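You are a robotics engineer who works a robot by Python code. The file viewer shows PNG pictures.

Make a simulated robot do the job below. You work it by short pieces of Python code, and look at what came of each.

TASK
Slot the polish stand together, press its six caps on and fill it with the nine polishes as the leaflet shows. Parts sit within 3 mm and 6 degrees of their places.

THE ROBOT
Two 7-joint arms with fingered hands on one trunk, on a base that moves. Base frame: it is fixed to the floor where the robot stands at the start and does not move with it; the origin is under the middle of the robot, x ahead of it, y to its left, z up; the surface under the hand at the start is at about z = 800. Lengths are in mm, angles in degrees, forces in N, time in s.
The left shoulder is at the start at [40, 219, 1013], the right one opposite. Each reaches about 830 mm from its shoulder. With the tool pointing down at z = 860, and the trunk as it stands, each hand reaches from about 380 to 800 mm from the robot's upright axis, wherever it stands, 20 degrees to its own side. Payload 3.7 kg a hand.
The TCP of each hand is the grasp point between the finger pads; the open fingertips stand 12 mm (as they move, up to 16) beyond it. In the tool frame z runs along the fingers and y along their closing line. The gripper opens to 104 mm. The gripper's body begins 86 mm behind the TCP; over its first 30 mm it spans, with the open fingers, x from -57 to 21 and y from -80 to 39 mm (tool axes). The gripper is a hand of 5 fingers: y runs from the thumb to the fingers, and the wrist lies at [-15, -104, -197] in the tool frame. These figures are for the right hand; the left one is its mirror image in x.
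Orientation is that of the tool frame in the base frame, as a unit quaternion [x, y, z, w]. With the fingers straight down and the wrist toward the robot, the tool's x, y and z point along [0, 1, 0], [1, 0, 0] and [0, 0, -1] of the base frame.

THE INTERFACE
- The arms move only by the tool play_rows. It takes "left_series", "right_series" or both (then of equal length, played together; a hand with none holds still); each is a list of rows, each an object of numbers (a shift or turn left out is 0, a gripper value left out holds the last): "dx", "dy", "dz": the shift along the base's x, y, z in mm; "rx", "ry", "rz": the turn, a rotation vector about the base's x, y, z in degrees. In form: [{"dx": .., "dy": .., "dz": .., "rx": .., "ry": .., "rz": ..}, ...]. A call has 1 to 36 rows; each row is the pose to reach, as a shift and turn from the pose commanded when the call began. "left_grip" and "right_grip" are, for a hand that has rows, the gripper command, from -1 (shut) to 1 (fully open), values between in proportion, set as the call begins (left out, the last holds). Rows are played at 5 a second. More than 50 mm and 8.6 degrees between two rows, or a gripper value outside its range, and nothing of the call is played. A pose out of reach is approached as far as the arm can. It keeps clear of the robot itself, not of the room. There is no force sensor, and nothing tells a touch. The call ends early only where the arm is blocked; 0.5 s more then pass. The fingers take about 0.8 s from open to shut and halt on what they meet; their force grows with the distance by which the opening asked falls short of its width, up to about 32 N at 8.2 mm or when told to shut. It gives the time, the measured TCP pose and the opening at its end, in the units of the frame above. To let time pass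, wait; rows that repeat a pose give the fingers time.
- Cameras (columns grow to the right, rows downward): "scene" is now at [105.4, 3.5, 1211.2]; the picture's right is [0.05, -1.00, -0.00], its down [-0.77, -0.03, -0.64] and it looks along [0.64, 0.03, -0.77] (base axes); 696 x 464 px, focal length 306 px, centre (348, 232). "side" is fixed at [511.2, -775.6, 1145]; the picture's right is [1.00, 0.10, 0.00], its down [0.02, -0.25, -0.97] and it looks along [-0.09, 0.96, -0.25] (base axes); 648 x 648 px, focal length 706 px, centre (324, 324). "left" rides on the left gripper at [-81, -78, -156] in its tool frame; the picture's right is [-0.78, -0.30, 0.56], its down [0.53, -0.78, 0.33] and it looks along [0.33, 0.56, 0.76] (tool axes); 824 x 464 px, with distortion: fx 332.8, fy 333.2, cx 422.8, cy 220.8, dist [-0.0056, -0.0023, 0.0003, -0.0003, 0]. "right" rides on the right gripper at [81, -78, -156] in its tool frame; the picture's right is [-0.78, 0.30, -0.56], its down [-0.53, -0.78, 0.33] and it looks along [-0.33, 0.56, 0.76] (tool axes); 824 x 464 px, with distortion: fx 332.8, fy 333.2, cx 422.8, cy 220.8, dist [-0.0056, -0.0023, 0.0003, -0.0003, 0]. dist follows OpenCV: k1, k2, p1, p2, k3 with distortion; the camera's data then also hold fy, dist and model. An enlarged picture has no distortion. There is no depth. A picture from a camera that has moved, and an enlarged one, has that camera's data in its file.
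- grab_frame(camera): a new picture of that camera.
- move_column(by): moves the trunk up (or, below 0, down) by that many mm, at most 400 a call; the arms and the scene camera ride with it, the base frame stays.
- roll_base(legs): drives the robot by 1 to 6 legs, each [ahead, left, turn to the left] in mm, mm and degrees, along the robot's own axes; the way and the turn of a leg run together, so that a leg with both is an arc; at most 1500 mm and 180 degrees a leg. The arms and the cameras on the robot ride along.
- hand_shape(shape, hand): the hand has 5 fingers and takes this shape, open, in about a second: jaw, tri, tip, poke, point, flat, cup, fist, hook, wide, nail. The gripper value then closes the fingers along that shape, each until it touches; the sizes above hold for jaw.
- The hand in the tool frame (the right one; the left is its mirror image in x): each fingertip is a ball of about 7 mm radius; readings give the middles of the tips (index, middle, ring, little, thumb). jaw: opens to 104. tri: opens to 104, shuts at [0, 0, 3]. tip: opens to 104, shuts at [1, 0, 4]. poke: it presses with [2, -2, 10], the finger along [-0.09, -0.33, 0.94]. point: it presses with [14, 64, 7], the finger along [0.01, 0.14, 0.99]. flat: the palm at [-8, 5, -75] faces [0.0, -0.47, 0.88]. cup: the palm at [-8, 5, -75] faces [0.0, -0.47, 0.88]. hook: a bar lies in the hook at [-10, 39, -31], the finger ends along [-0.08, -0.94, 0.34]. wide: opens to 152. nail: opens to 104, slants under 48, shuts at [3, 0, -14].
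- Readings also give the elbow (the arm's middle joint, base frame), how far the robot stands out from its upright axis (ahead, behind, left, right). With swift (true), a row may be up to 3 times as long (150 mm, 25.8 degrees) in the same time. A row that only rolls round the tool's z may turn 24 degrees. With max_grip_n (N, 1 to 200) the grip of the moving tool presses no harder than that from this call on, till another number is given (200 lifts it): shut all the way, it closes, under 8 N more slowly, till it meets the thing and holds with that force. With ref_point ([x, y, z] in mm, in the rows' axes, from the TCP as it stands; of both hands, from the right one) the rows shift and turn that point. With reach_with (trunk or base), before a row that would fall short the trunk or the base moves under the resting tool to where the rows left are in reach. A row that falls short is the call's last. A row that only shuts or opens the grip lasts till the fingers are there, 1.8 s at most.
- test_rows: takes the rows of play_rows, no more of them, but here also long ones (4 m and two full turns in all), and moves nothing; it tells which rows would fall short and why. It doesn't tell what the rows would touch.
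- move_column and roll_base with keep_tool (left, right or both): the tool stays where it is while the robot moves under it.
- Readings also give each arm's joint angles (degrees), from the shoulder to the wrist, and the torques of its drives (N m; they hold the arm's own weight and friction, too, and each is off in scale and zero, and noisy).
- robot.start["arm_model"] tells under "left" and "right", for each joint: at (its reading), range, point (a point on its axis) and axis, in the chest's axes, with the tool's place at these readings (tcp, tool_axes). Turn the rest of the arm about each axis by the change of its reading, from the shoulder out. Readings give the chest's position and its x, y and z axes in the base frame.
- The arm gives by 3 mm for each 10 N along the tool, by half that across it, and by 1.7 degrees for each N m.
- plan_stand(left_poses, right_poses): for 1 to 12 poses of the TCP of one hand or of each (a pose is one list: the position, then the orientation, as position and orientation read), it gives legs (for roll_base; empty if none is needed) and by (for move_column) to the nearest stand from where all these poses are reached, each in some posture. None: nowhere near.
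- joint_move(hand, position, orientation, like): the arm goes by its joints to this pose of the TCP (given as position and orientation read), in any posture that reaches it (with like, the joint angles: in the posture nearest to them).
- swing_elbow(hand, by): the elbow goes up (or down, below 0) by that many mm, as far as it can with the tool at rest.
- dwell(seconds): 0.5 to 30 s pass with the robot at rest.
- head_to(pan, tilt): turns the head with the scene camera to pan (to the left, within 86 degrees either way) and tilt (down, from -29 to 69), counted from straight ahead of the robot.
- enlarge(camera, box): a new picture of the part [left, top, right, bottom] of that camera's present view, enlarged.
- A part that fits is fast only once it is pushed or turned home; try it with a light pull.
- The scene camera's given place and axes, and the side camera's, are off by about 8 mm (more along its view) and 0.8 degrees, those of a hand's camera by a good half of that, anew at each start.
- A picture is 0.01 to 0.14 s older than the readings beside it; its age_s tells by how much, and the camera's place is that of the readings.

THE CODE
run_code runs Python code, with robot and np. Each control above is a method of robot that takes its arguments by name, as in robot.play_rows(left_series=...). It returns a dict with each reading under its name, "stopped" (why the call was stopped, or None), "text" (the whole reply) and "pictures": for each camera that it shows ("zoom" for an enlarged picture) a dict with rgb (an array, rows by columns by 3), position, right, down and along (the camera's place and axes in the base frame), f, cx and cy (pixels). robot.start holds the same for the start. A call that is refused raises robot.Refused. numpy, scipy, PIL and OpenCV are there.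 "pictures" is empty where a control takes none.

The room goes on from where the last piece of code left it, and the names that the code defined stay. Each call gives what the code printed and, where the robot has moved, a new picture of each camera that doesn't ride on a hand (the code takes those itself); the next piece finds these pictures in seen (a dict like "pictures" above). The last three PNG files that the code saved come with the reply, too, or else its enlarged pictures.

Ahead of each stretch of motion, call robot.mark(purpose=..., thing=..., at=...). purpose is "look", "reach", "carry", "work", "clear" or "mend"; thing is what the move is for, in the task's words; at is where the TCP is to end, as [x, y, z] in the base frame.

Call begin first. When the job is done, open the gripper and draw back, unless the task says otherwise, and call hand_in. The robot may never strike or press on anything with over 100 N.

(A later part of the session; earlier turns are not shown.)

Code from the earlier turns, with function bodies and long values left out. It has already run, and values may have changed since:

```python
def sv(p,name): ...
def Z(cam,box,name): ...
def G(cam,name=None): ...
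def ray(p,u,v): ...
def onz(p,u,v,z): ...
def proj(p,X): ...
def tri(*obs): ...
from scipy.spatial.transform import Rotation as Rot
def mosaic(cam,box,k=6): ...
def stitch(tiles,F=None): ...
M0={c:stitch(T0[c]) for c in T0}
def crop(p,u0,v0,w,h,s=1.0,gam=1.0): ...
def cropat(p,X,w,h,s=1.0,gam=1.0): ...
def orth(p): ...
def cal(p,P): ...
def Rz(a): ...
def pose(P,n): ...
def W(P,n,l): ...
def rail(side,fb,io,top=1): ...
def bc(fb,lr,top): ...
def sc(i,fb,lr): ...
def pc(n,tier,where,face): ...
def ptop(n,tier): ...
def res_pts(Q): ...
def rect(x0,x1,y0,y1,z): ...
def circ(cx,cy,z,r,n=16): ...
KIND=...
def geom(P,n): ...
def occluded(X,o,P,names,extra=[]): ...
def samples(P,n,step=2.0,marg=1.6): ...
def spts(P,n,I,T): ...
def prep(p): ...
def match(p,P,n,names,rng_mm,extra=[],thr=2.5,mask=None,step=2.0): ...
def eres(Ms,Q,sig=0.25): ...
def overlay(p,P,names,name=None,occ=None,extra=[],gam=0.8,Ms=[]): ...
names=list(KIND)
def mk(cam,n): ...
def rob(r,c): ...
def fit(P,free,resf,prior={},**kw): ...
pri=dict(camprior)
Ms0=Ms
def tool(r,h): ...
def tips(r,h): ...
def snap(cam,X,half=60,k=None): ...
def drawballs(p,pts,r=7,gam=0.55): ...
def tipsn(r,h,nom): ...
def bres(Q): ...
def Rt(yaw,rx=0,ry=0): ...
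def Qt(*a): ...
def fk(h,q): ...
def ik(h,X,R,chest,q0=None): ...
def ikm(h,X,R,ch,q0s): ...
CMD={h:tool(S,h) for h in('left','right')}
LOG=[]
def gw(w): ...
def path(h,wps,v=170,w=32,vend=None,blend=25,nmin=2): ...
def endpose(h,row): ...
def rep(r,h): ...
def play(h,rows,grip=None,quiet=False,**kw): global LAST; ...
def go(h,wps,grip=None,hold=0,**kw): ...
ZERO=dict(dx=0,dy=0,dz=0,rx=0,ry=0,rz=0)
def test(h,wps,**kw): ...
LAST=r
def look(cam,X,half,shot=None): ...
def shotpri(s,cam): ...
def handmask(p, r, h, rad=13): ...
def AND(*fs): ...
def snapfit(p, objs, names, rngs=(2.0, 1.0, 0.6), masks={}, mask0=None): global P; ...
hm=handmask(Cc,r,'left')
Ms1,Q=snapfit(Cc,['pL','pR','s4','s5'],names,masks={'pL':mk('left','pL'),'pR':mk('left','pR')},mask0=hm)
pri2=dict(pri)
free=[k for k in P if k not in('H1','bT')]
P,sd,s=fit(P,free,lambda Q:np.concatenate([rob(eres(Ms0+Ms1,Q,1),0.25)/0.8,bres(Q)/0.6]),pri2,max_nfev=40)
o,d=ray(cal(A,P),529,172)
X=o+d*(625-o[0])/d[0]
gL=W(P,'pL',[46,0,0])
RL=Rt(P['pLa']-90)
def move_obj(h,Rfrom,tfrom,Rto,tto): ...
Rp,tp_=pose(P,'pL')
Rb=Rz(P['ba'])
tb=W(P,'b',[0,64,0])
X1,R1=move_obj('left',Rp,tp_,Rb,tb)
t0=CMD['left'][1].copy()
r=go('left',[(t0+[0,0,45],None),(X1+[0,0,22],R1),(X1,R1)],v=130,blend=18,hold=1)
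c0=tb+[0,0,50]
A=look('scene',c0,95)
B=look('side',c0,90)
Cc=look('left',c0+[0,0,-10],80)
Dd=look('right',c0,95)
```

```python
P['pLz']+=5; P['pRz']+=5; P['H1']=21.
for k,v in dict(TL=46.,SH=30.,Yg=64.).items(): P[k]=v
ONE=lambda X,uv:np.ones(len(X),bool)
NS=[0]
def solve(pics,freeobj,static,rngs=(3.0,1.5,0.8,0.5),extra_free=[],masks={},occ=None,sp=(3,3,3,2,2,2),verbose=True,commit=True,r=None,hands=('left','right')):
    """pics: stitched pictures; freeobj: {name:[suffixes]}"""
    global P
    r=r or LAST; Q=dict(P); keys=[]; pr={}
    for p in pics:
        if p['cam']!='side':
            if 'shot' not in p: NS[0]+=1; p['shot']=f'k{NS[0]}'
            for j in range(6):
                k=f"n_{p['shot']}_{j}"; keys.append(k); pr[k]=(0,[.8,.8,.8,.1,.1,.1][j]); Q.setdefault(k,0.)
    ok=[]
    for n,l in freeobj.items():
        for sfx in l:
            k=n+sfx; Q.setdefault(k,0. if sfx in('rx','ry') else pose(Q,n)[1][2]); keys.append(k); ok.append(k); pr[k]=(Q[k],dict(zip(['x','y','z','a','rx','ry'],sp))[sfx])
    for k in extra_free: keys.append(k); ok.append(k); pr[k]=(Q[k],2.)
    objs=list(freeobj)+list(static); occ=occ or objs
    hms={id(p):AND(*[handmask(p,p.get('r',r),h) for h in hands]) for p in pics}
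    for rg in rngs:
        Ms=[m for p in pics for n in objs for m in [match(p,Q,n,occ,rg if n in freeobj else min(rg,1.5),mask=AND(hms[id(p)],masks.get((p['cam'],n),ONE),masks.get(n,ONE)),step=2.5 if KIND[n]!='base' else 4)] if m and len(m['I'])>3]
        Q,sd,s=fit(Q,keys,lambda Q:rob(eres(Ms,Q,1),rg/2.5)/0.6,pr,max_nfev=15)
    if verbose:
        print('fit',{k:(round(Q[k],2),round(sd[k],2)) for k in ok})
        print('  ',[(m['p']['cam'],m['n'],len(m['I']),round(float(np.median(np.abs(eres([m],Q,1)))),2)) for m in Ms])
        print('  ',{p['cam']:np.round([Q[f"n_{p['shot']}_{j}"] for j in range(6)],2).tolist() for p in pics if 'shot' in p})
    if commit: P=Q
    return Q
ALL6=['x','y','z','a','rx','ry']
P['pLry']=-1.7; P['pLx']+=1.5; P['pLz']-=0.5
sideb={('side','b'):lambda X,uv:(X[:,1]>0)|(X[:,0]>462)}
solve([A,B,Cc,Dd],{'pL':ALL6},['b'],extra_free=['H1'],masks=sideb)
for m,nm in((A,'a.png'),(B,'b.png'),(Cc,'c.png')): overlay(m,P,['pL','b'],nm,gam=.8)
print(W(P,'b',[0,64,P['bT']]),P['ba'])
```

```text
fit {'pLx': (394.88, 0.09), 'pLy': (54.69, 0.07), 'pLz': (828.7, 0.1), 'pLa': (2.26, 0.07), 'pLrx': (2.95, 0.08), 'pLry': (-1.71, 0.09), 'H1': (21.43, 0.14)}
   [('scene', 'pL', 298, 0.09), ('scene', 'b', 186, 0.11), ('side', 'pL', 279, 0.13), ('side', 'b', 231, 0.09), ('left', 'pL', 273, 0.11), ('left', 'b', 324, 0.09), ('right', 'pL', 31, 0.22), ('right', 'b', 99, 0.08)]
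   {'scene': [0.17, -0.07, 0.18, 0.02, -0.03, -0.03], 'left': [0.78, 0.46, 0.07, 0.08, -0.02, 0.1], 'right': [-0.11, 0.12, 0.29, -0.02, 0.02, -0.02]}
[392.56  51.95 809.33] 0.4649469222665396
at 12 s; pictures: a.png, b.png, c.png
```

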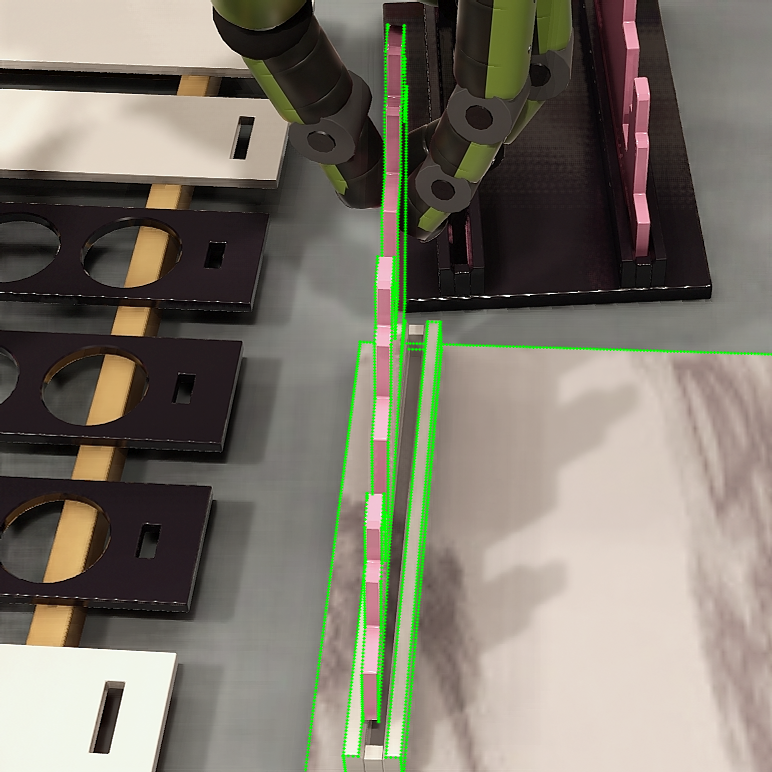

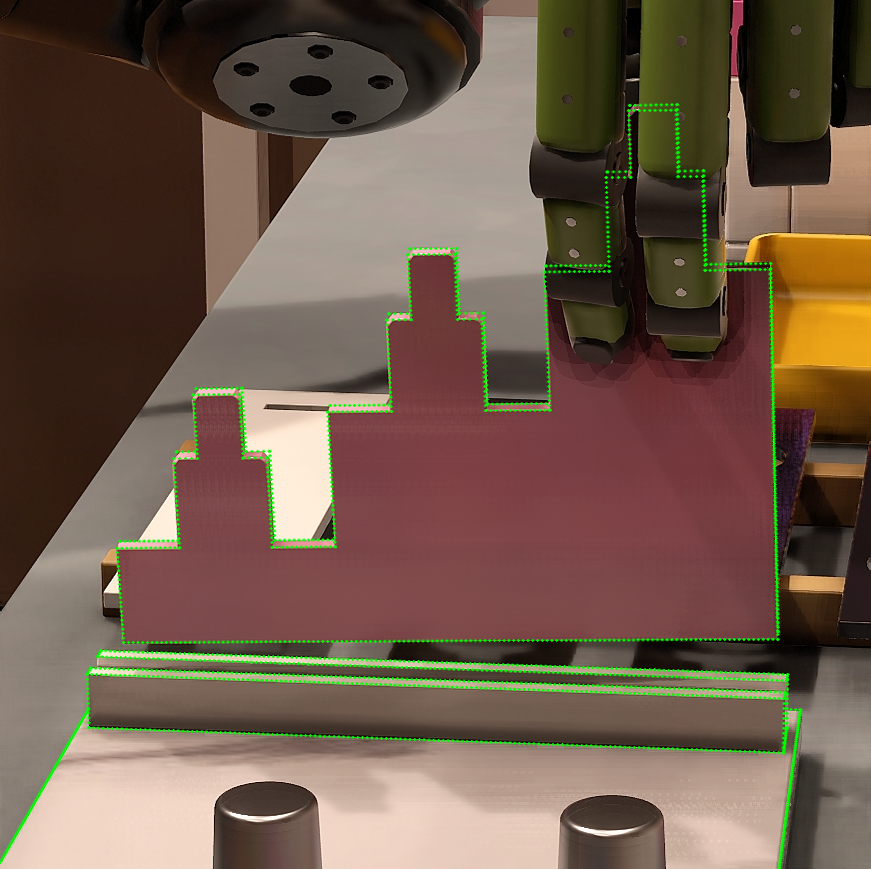

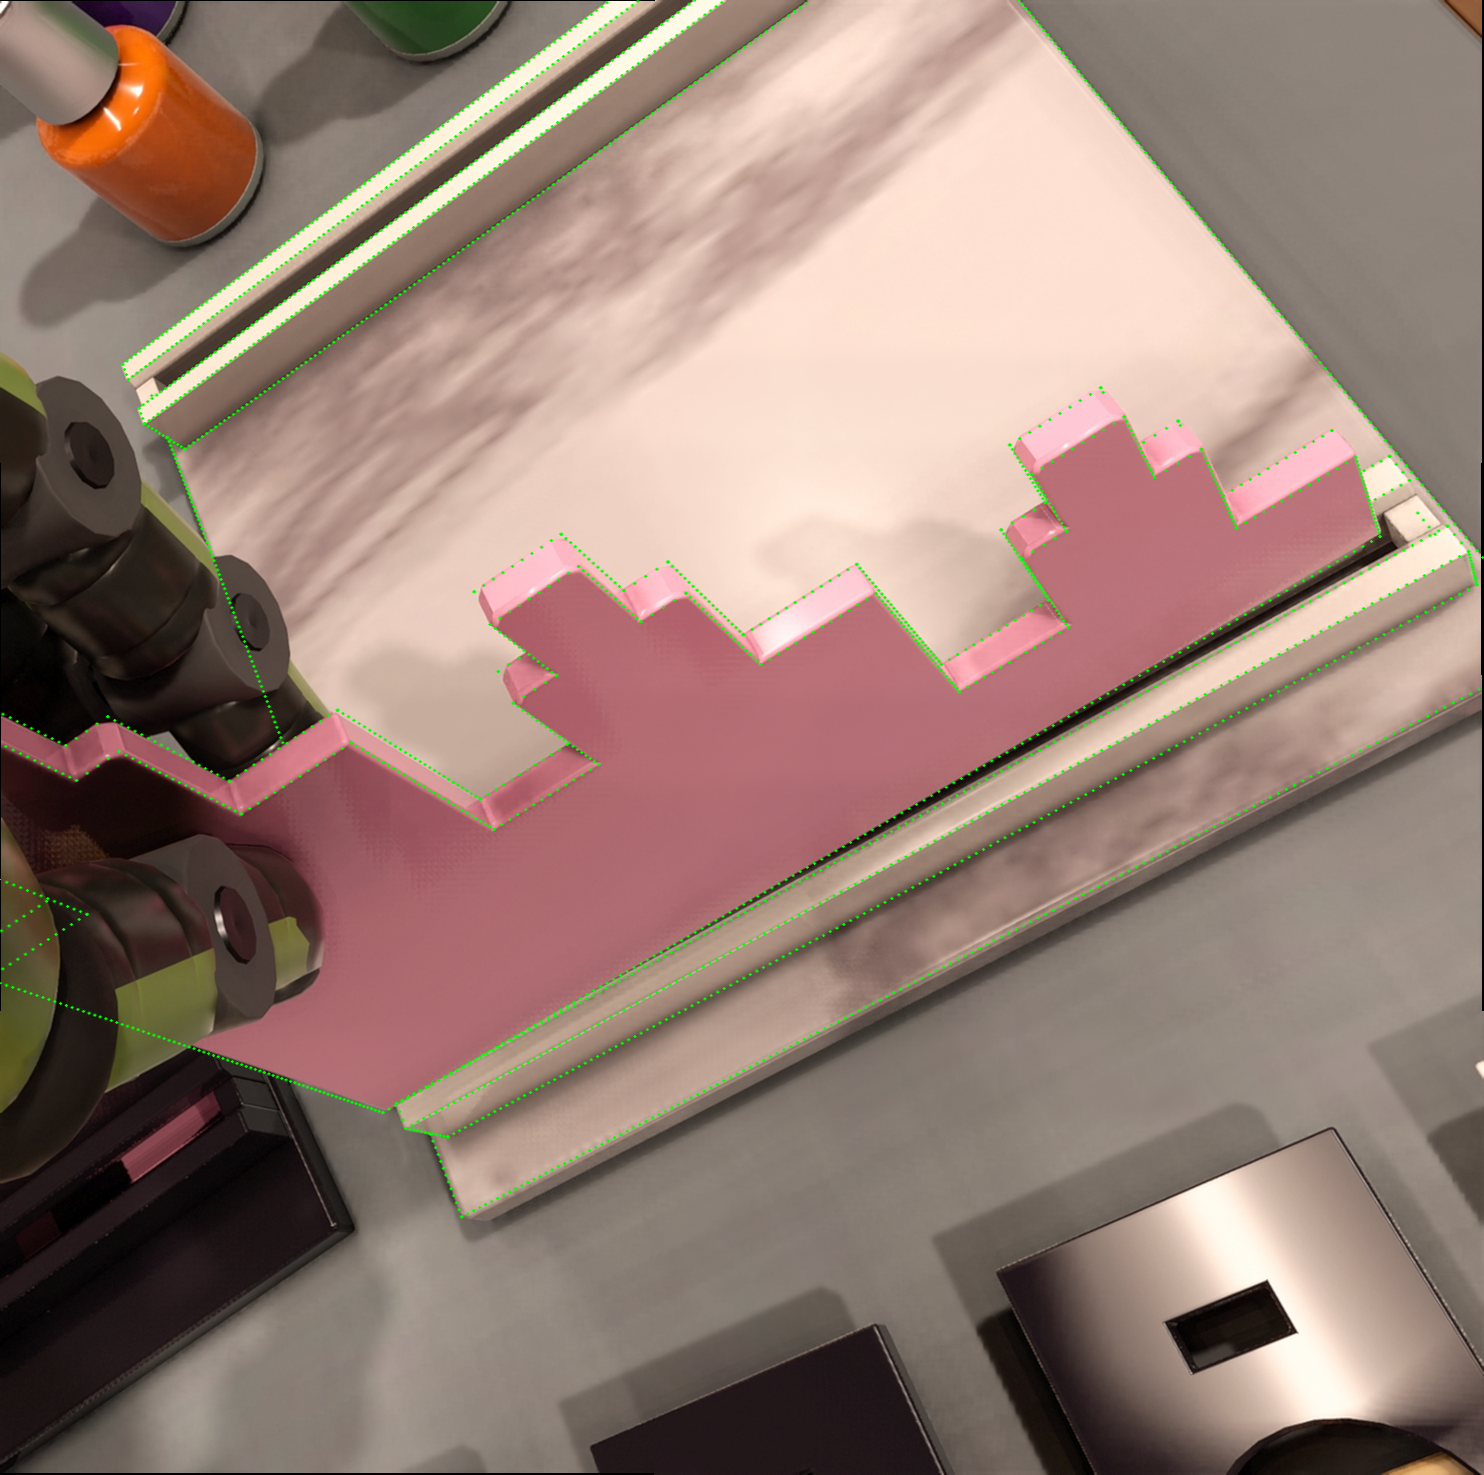

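```python
def setpose(n,R,t):
    a=np.degrees(np.arctan2(R[1,0],R[0,0])); rv=np.degrees(Rot.from_matrix(Rz(-a)@R).as_rotvec())
    P.update({n+'x':t[0],n+'y':t[1],n+'z':t[2],n+'a':a,n+'rx':rv[0],n+'ry':rv[1]})
def rel(n,loc):
    R,t=pose(P,n); Rb,tb=pose(P,'b'); d=Rb.T@(t-W(P,'b',loc)); rv=np.degrees(Rot.from_matrix(Rb.T@R).as_rotvec())
    print(n,'off (base axes)',d.round(2),'rot',rv.round(2)); return d,rv
def bring(h,n,loc,grip=None,rot=(0,0,0),**kw):
    R,t=pose(P,n); Rb=Rz(P['ba'])@Rot.from_rotvec(np.radians(rot)).as_matrix(); tb=W(P,'b',loc)
    X,Rn=move_obj(h,R,t,Rb,tb); kw.setdefault('v',25); kw.setdefault('w',8); kw.setdefault('nmin',3)
    r=go(h,[(X,Rn)],grip=grip,**kw); setpose(n,Rb,tb); return r
def pics(c0,half,cams=('scene','side','left','right')):
    return [look(c,c0,half) for c in cams]
bT=P['bT']
r=bring('left','pL',[0,64,bT+14.2])
c0=W(P,'b',[0,64,50]); pp=pics(c0,88)
solve(pp,{'pL':ALL6},['b'],masks=sideb,rngs=(2,1,.6,.5)); rel('pL',[0,64,bT])
overlay(cropat(pp[2],W(P,'b',[-62,64,20]),600,450,1.5),P,[],'a.png'); overlay(cropat(pp[3],W(P,'b',[62,64,20]),500,400,1.8),P,[],'b.png');
```

```text
left t 12.9 pos [437.4  51.9 898.8] err [-0.6 -0.7  1.2] rot [-0.11 -0.16  0.07] w 0.0 q [67.0, 26.0, -40.0, 98.0, 93.0, -95.0, -26.0] chest [1.7, 0.2, 1009.2]  
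fit {'pLx': (393.15, 0.08), 'pLy': (51.2, 0.07), 'pLz': (823.44, 0.07), 'pLa': (0.76, 0.06), 'pLrx': (-0.01, 0.08), 'pLry': (0.05, 0.08)}
   [('scene', 'pL', 273, 0.1), ('scene', 'b', 199, 0.14), ('side', 'pL', 284, 0.12), ('side', 'b', 180, 0.09), ('left', 'pL', 277, 0.06), ('left', 'b', 349, 0.08), ('right', 'pL', 46, 0.12), ('right', 'b', 77, 0.16)]
   {'scene': [-0.28, 0.09, -0.21, 0.02, 0.02, -0.02], 'left': [0.53, 0.07, -0.23, -0.06, 0.09, 0.06], 'right': [0.08, 0.01, 0.14, -0.04, 0.01, 0.0]}
pL off (base axes) [ 0.58 -0.75 14.11] rot [-0.01  0.05  0.3 ]
at 13 s; pictures: scene, side, a.png, b.png
```

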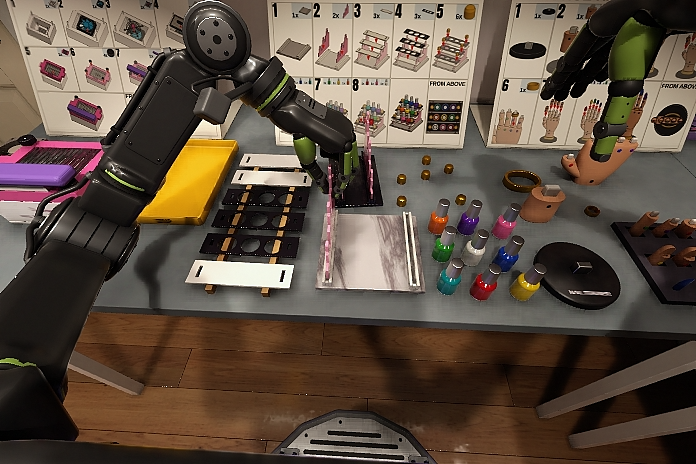

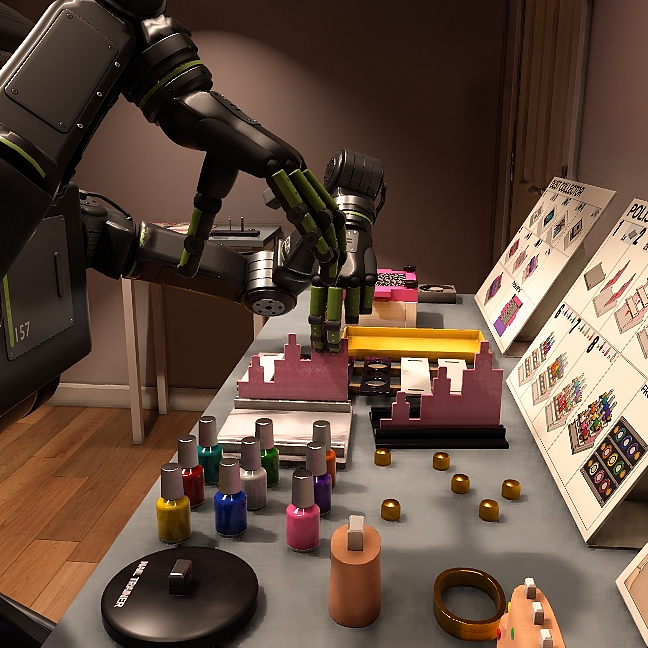

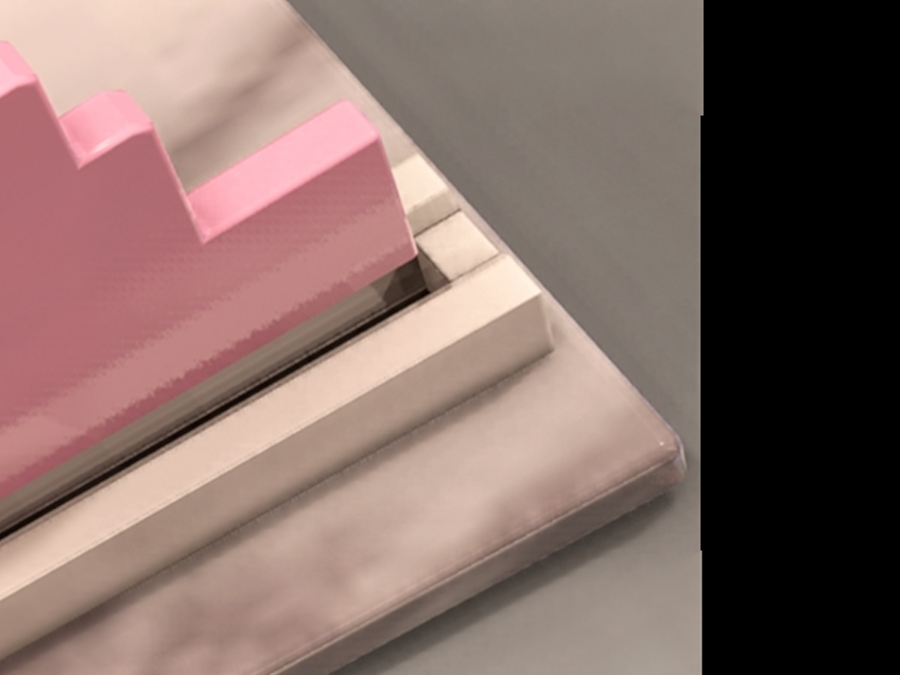

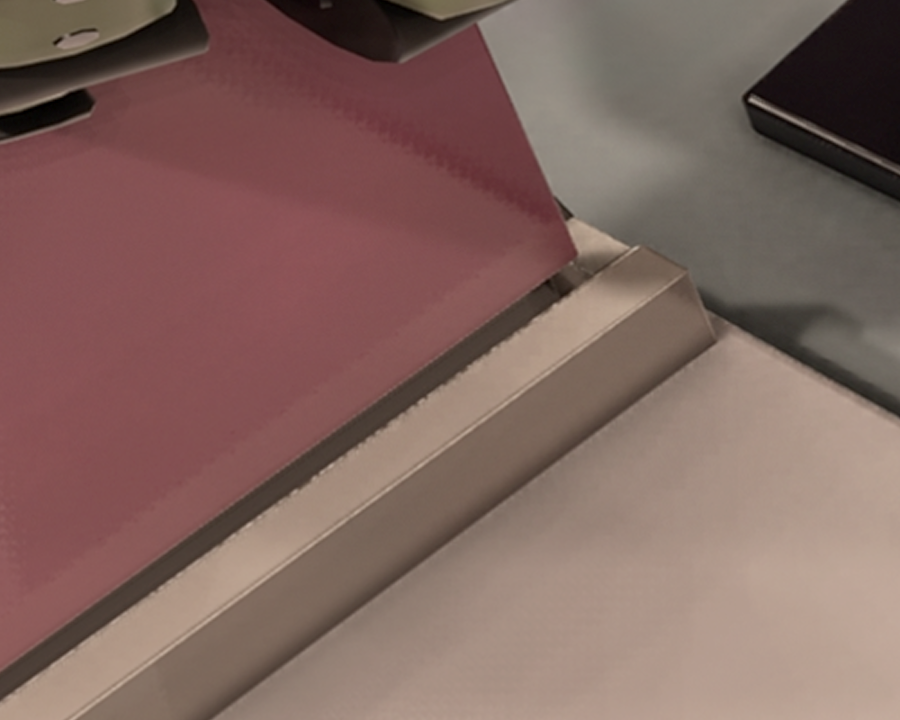

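```python
r=bring('left','pL',[0,64,bT+10.8])
pp=pics(c0,88)
solve(pp,{'pL':ALL6},['b'],masks=sideb,rngs=(1.5,.8,.5)); rel('pL',[0,64,bT])
overlay(cropat(pp[2],W(P,'b',[-62,64,20]),600,450,1.5),P,[],'a.png'); overlay(cropat(pp[3],W(P,'b',[62,64,20]),500,400,1.8),P,[],'b.png');
```

```text
left t 13.7 pos [437.2  52.9 895.1] err [-0.2 -0.2  0.8] rot [-0.13 -0.12  0.02] w 0.0 q [66.0, 26.0, -40.0, 99.0, 93.0, -95.0, -26.0] chest [1.7, 0.2, 1009.2]  
fit {'pLx': (392.17, 0.09), 'pLy': (52.21, 0.07), 'pLz': (819.21, 0.11), 'pLa': (0.35, 0.07), 'pLrx': (-0.0, 0.09), 'pLry': (0.18, 0.09)}
   [('scene', 'pL', 275, 0.12), ('scene', 'b', 192, 0.21), ('side', 'pL', 199, 0.09), ('side', 'b', 178, 0.08), ('left', 'pL', 278, 0.07), ('left', 'b', 348, 0.08), ('right', 'pL', 40, 0.25), ('right', 'b', 77, 0.21)]
   {'scene': [0.01, 0.09, -0.41, 0.02, 0.02, 0.04], 'left': [1.09, -0.34, 0.15, 0.05, 0.0, 0.04], 'right': [0.01, 0.15, -0.01, -0.01, 0.01, -0.02]}
pL off (base axes) [-0.39  0.26  9.88] rot [-0.    0.18 -0.11]
at 14 s; pictures: scene, side, a.png, b.png
```

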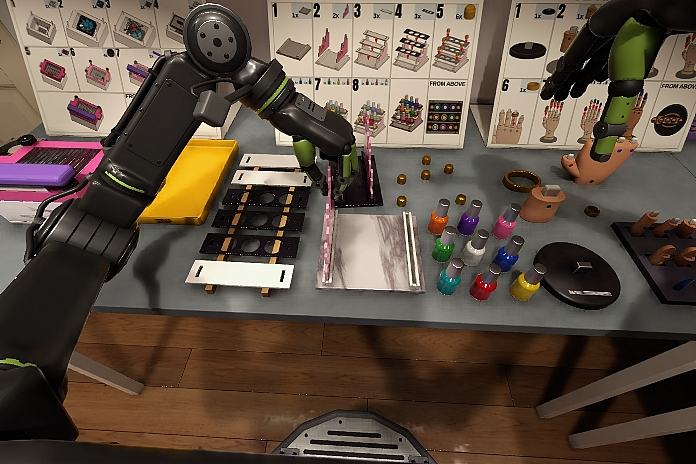

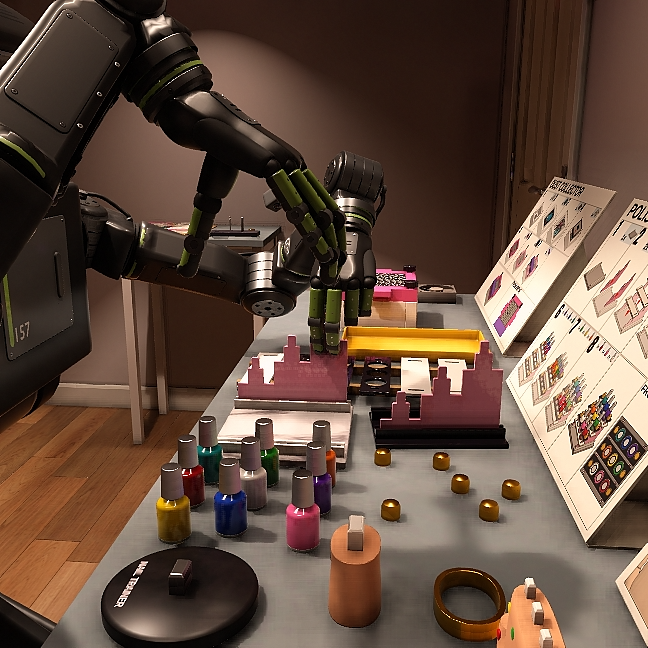

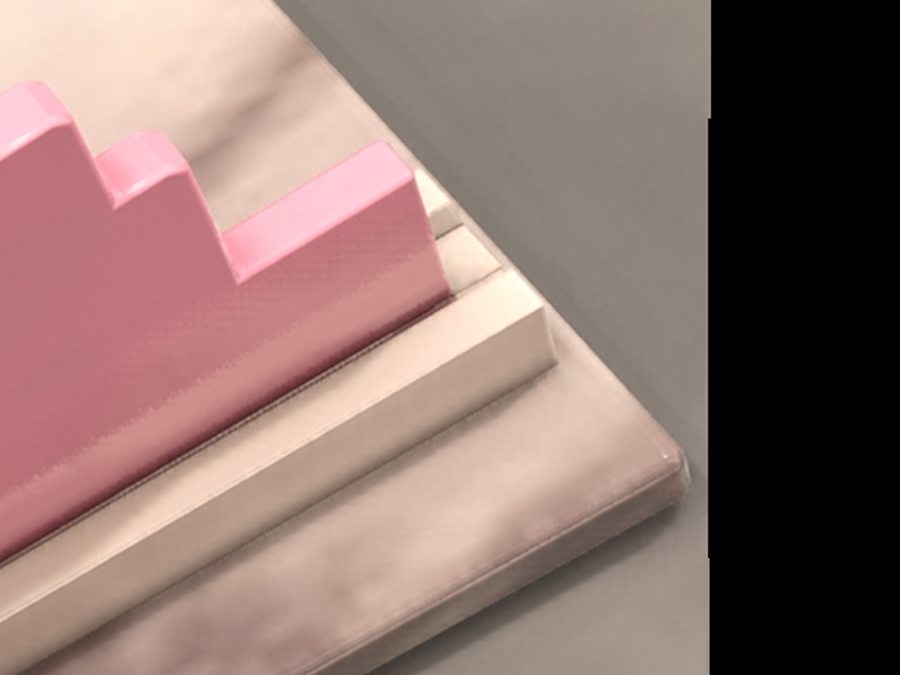

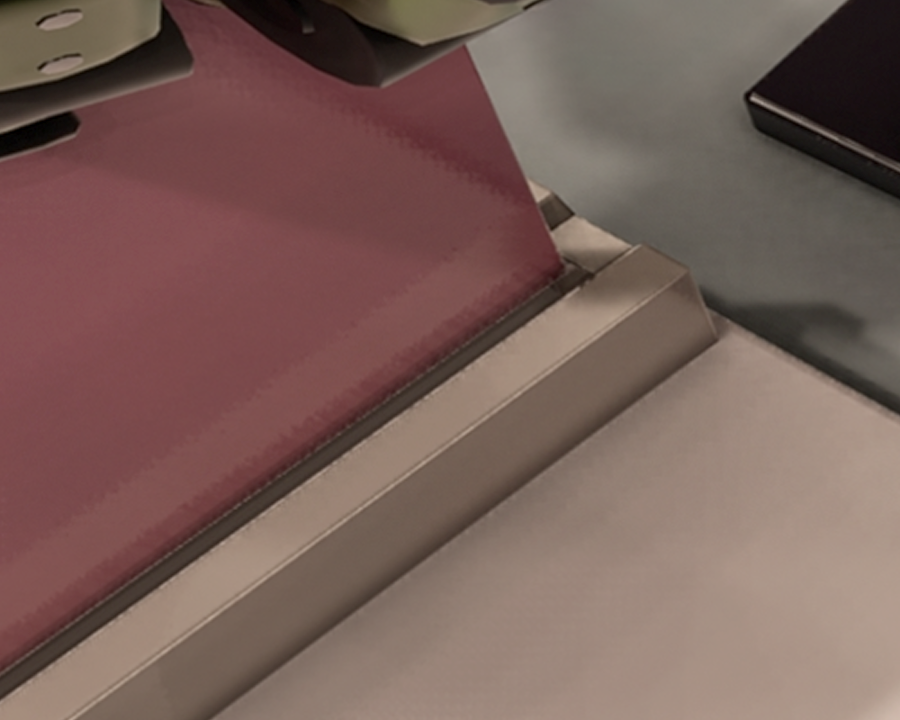

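```python
robot.mark(purpose='work',thing='left side panel into its groove',at=(CMD['left'][1]-[0,0,11]).tolist())
t0=CMD['left'][1].copy()
r=go('left',[(t0+[0.35,-0.15,0],None),(t0+[0.35,-0.15,-7],None)],v=14,blend=1)
setpose('pL',Rz(P['ba']),W(P,'b',[0,64,bT+3]))
inrail=lambda X,uv:X[:,2]>P['z0']+bT+12.5
mm={**sideb,'pL':inrail,'pR':inrail}
pp=pics(c0,88,('scene','side','left'))
solve(pp,{'pL':ALL6},['b'],masks=mm,rngs=(3,1.5,.8,.5)); rel('pL',[0,64,bT])
overlay(pp[1],P,['pL','b'],'a.png');
```

```text
left t 14.8 pos [437.1  54.  888. ] err [-0.6  1.   0.7] rot [-0.13 -0.12  0.02] w 0.0 q [66.0, 27.0, -40.0, 99.0, 93.0, -95.0, -27.0] chest [1.7, 0.2, 1009.2]  
fit {'pLx': (388.58, 0.1), 'pLy': (52.11, 0.13), 'pLz': (816.17, 0.1), 'pLa': (0.47, 0.09), 'pLrx': (-0.84, 0.13), 'pLry': (3.11, 0.09)}
   [('scene', 'pL', 224, 0.09), ('scene', 'b', 190, 0.11), ('side', 'pL', 221, 0.09), ('side', 'b', 177, 0.08), ('left', 'pL', 219, 0.06), ('left', 'b', 338, 0.07)]
   {'scene': [-0.19, 0.08, -0.2, 0.02, 0.01, -0.01], 'left': [0.81, 0.41, 0.14, -0.04, 0.1, -0.01]}
pL off (base axes) [-3.98  0.2   6.84] rot [-0.84  3.11  0.  ]
at 15 s; pictures: scene, side, a.png
```

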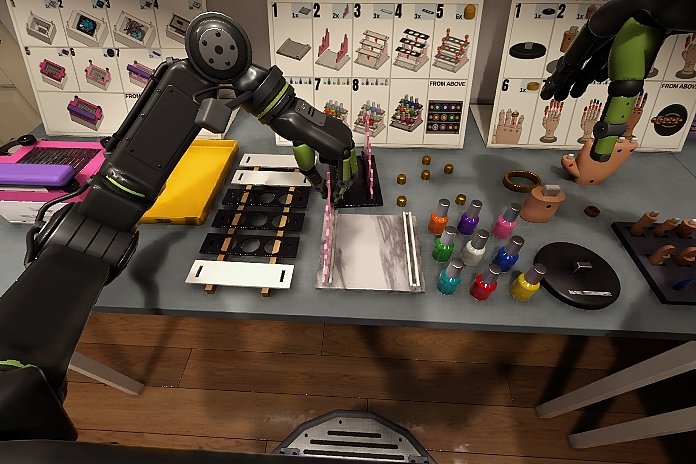

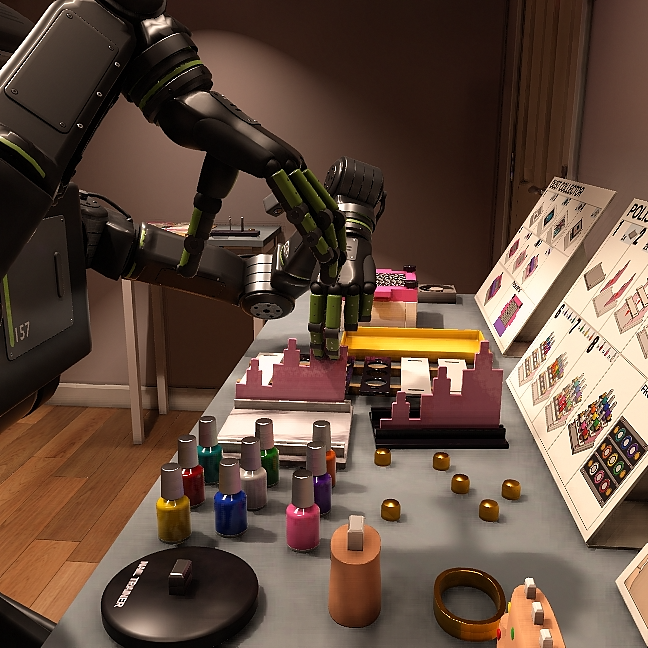

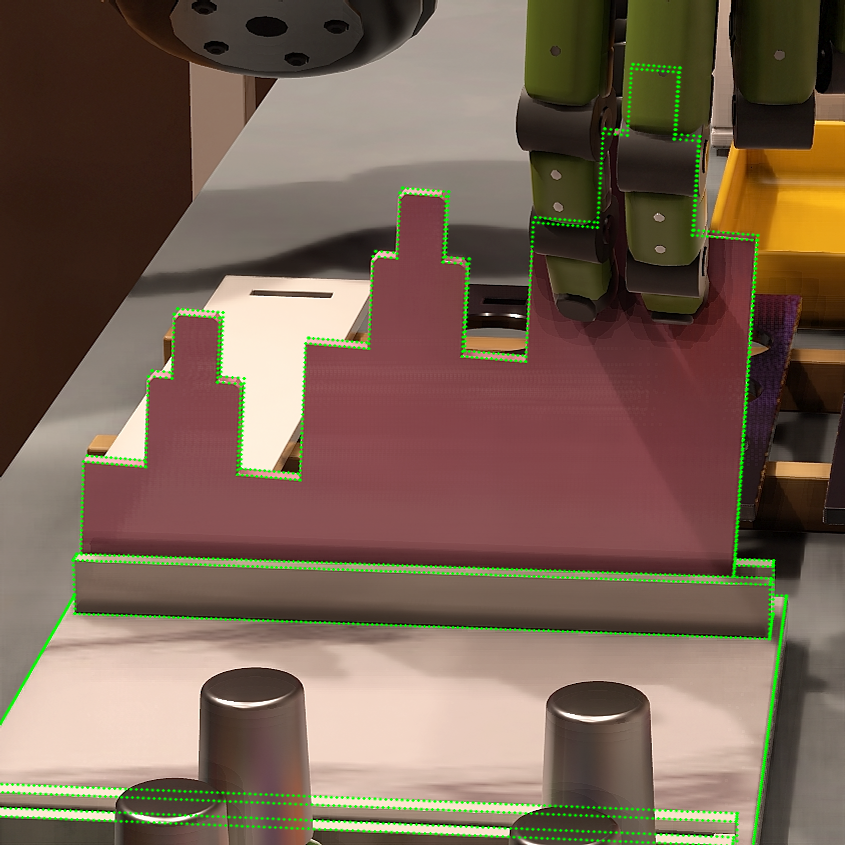

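```python
def objway(h,n,targets):
    R,t=pose(P,n); out=[]
    for loc,rot in targets:
        Rb=Rz(P['ba'])@Rot.from_rotvec(np.radians(rot)).as_matrix(); tb=W(P,'b',loc); out.append(move_obj(h,R,t,Rb,tb))
    setpose(n,Rb,tb); return out
robot.mark(purpose='mend',thing='left side panel into its groove',at=(CMD['left'][1]-[0,0,0]).tolist())
r=go('left',objway('left','pL',[([0.7,64,bT+7.7],(-0.4,2.5,0)),([0.6,64,bT+4.2],(-0.4,0.0,0))]),v=10,w=3.5,blend=0.5)
pp=pics(c0,88,('scene','side','left'))
solve(pp,{'pL':ALL6},['b'],masks=mm,rngs=(3,1.5,.8,.5)); rel('pL',[0,64,bT])
overlay(pp[1],P,['pL','b'],'a.png');
```

```text
left t 16.9 pos [437.5  52.7 889.4] err [-0.9  0.5  2.2] rot [-0.17  0.23 -0.04] w 0.0 q [66.0, 27.0, -41.0, 101.0, 91.0, -94.0, -27.0] chest [1.7, 0.2, 1009.2]  
fit {'pLx': (393.29, 0.1), 'pLy': (51.85, 0.14), 'pLz': (812.93, 0.1), 'pLa': (0.17, 0.09), 'pLrx': (-0.26, 0.13), 'pLry': (-0.33, 0.09)}
   [('scene', 'pL', 218, 0.1), ('scene', 'b', 194, 0.12), ('side', 'pL', 219, 0.11), ('side', 'b', 178, 0.08), ('left', 'pL', 212, 0.06), ('left', 'b', 343, 0.07)]
   {'scene': [-0.2, 0.08, -0.25, 0.02, 0.02, 0.03], 'left': [1.22, -0.15, 0.23, -0.01, 0.11, 0.02]}
pL off (base axes) [ 0.73 -0.11  3.6 ] rot [-0.26 -0.33 -0.3 ]
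at 17 s; pictures: scene, side, a.png
```

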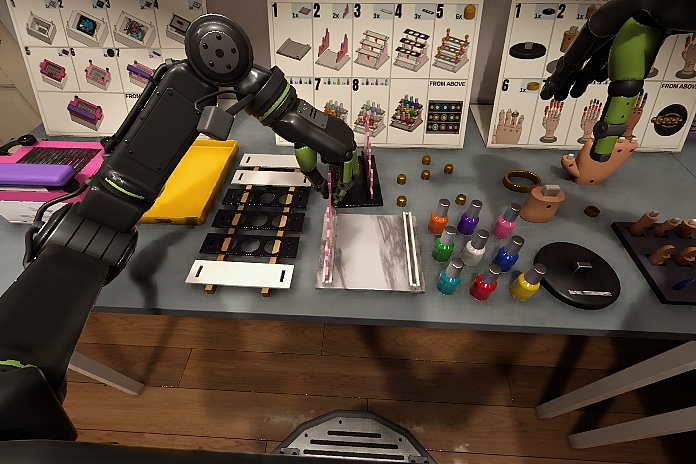

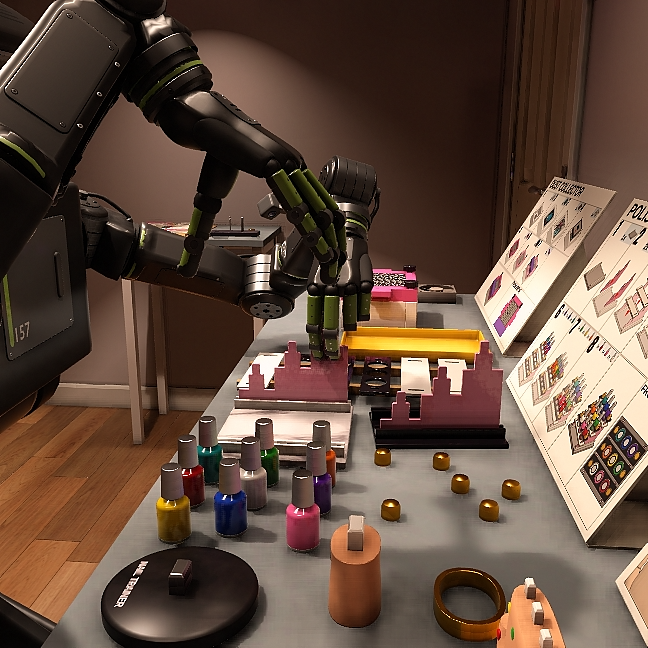

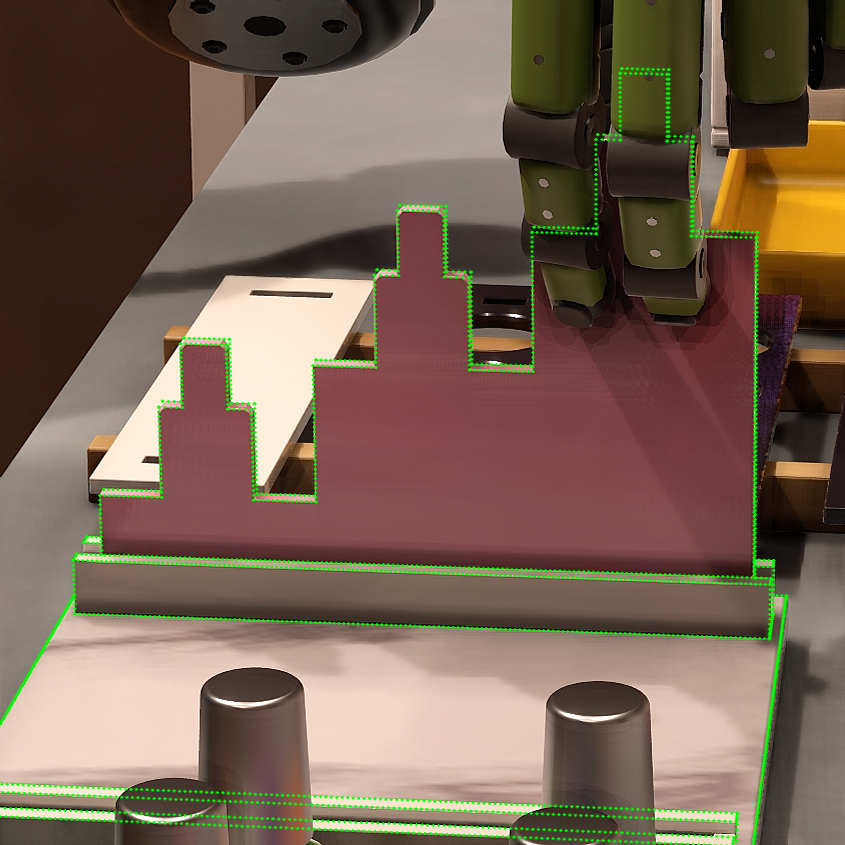

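```python
t0=CMD['left'][1].copy()
robot.mark(purpose='work',thing='press left side panel home',at=(t0-[0,0,7]).tolist())
r=go('left',[(t0+[-0.3,0,-7.5],None)],v=14,hold=1)
setpose('pL',Rz(P['ba']),W(P,'b',[0.3,64,bT]))
pp=pics(c0,88,('scene','side','left'))
solve(pp,{'pL':ALL6},['b'],masks=mm,rngs=(3,1.5,.8,.5)); rel('pL',[0,64,bT])
print(r['left_fingertips'],r['left_joint torques'],LOG[-2][2]['left_joint torques'])
```

```text
left t 18.2 pos [436.7  52.  885.3] err [-1.4 -0.2  5.6] rot [-0.4   0.01 -0.15] w 0.0 q [65.0, 27.0, -41.0, 101.0, 91.0, -93.0, -28.0] chest [0.8, -1.9, 1009.6]  
fit {'pLx': (393.06, 0.11), 'pLy': (51.73, 0.17), 'pLz': (809.81, 0.1), 'pLa': (0.26, 0.11), 'pLrx': (0.23, 0.15), 'pLry': (0.09, 0.1)}
   [('scene', 'pL', 218, 0.07), ('scene', 'b', 202, 0.15), ('side', 'pL', 213, 0.11), ('side', 'b', 178, 0.08), ('left', 'pL', 212, 0.17), ('left', 'b', 224, 0.24)]
   {'scene': [0.07, -0.01, -0.08, 0.01, -0.01, -0.0], 'left': [0.16, 0.89, -2.21, 0.07, -0.19, -0.0]}
pL off (base axes) [ 0.5  -0.22  0.49] rot [ 0.23  0.09 -0.21]
[[-10.5, 5.9, 3.8], [8.9, 5.9, 4.3], [24.7, -3.8, -64.5], [37.4, -6.1, -71.5], [0.7, -7.6, 3.3]] [15.11, 1.63, 3.56, 1.66, -0.2, -0.01, -0.07] [19.68, 0.76, 6.32, 2.82, 0.17, 1.12, 0.01]
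at 18 s; pictures: scene, side, 354_zoom.png, 355_zoom.png, 356_zoom.png
```

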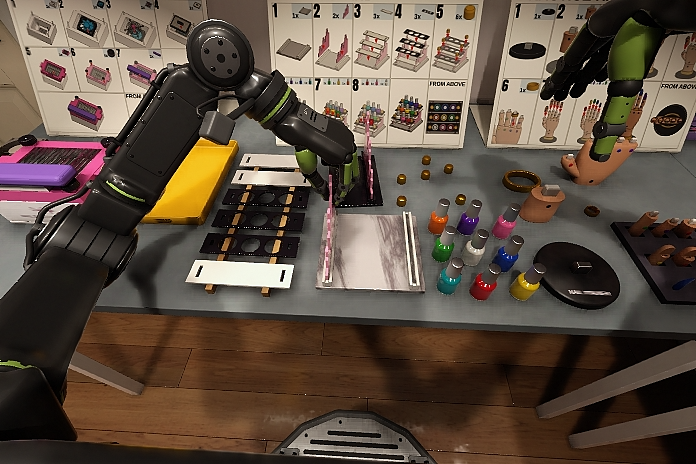

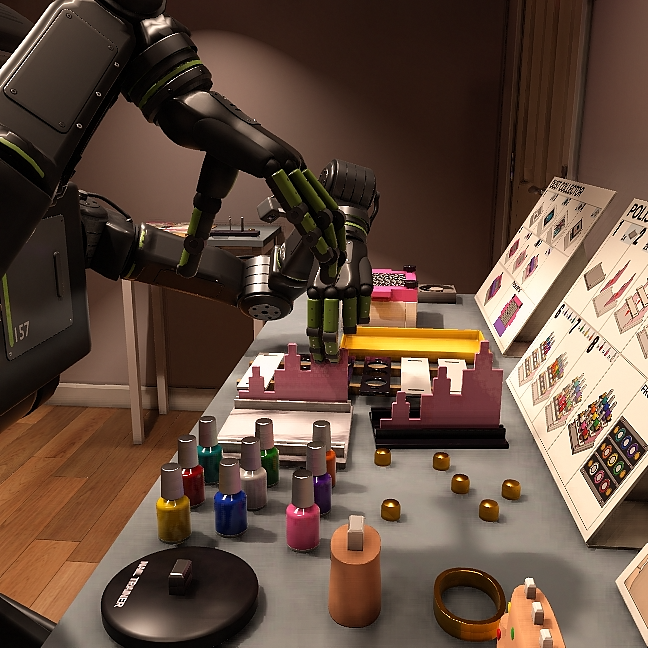

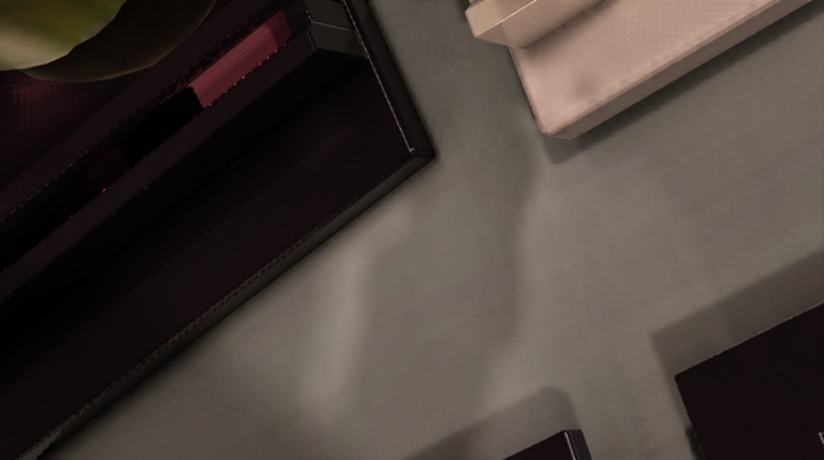

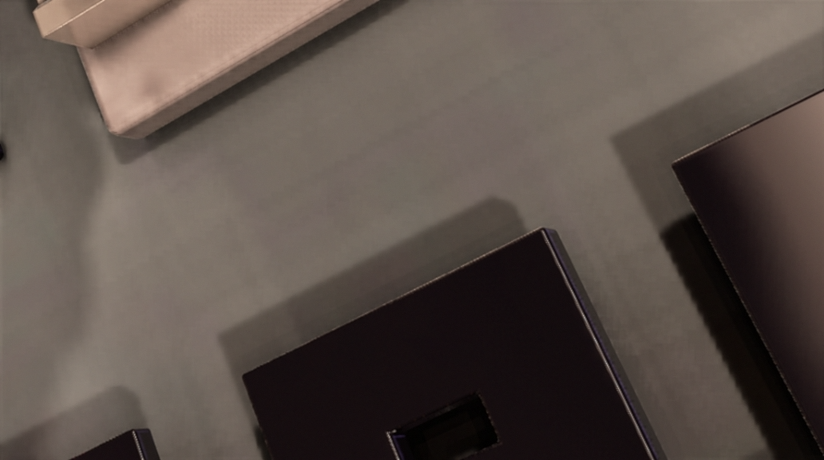

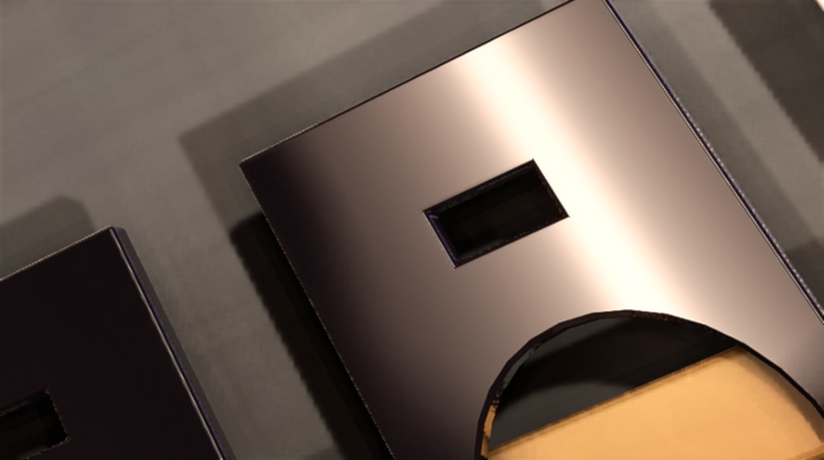

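```python
P['H1']=22.; P['pLz']-=0.57; P['pRz']=827.16-22
t0=CMD['left'][1].copy()
robot.mark(purpose='work',thing='light pull on left side panel',at=(t0+[0,0,7.5]).tolist())
r=go('left',[(t0+[0,0,7.8],None)],v=16)
pp=pics(c0,88,('scene','side','left'))
Q=solve(pp,{'pL':ALL6},['b'],masks=mm,rngs=(3,1.5,.8,.5),commit=False)
print(r['left_joint torques']); overlay(pp[1],P,['pL','b'],'a.png');
```

```text
left t 19.3 pos [437.4  53.8 888.3] err [-0.7  1.6  0.8] rot [-0.17  0.35 -0.16] w 0.0 q [65.0, 27.0, -41.0, 101.0, 91.0, -94.0, -27.0] chest [1.4, -0.1, 1010.2]  
fit {'pLx': (393.28, 0.1), 'pLy': (51.7, 0.14), 'pLz': (811.33, 0.09), 'pLa': (0.23, 0.09), 'pLrx': (-0.8, 0.13), 'pLry': (-0.45, 0.1)}
   [('scene', 'pL', 214, 0.1), ('scene', 'b', 191, 0.13), ('side', 'pL', 216, 0.1), ('side', 'b', 178, 0.08), ('left', 'pL', 213, 0.07), ('left', 'b', 346, 0.08)]
   {'scene': [0.0, 0.03, -0.17, 0.02, 0.0, 0.03], 'left': [0.51, 0.76, 0.59, -0.02, 0.04, 0.05]}
[20.07, 0.52, 6.61, 1.89, 0.11, 1.03, 0.02]
at 19 s; pictures: scene, side, a.png
```

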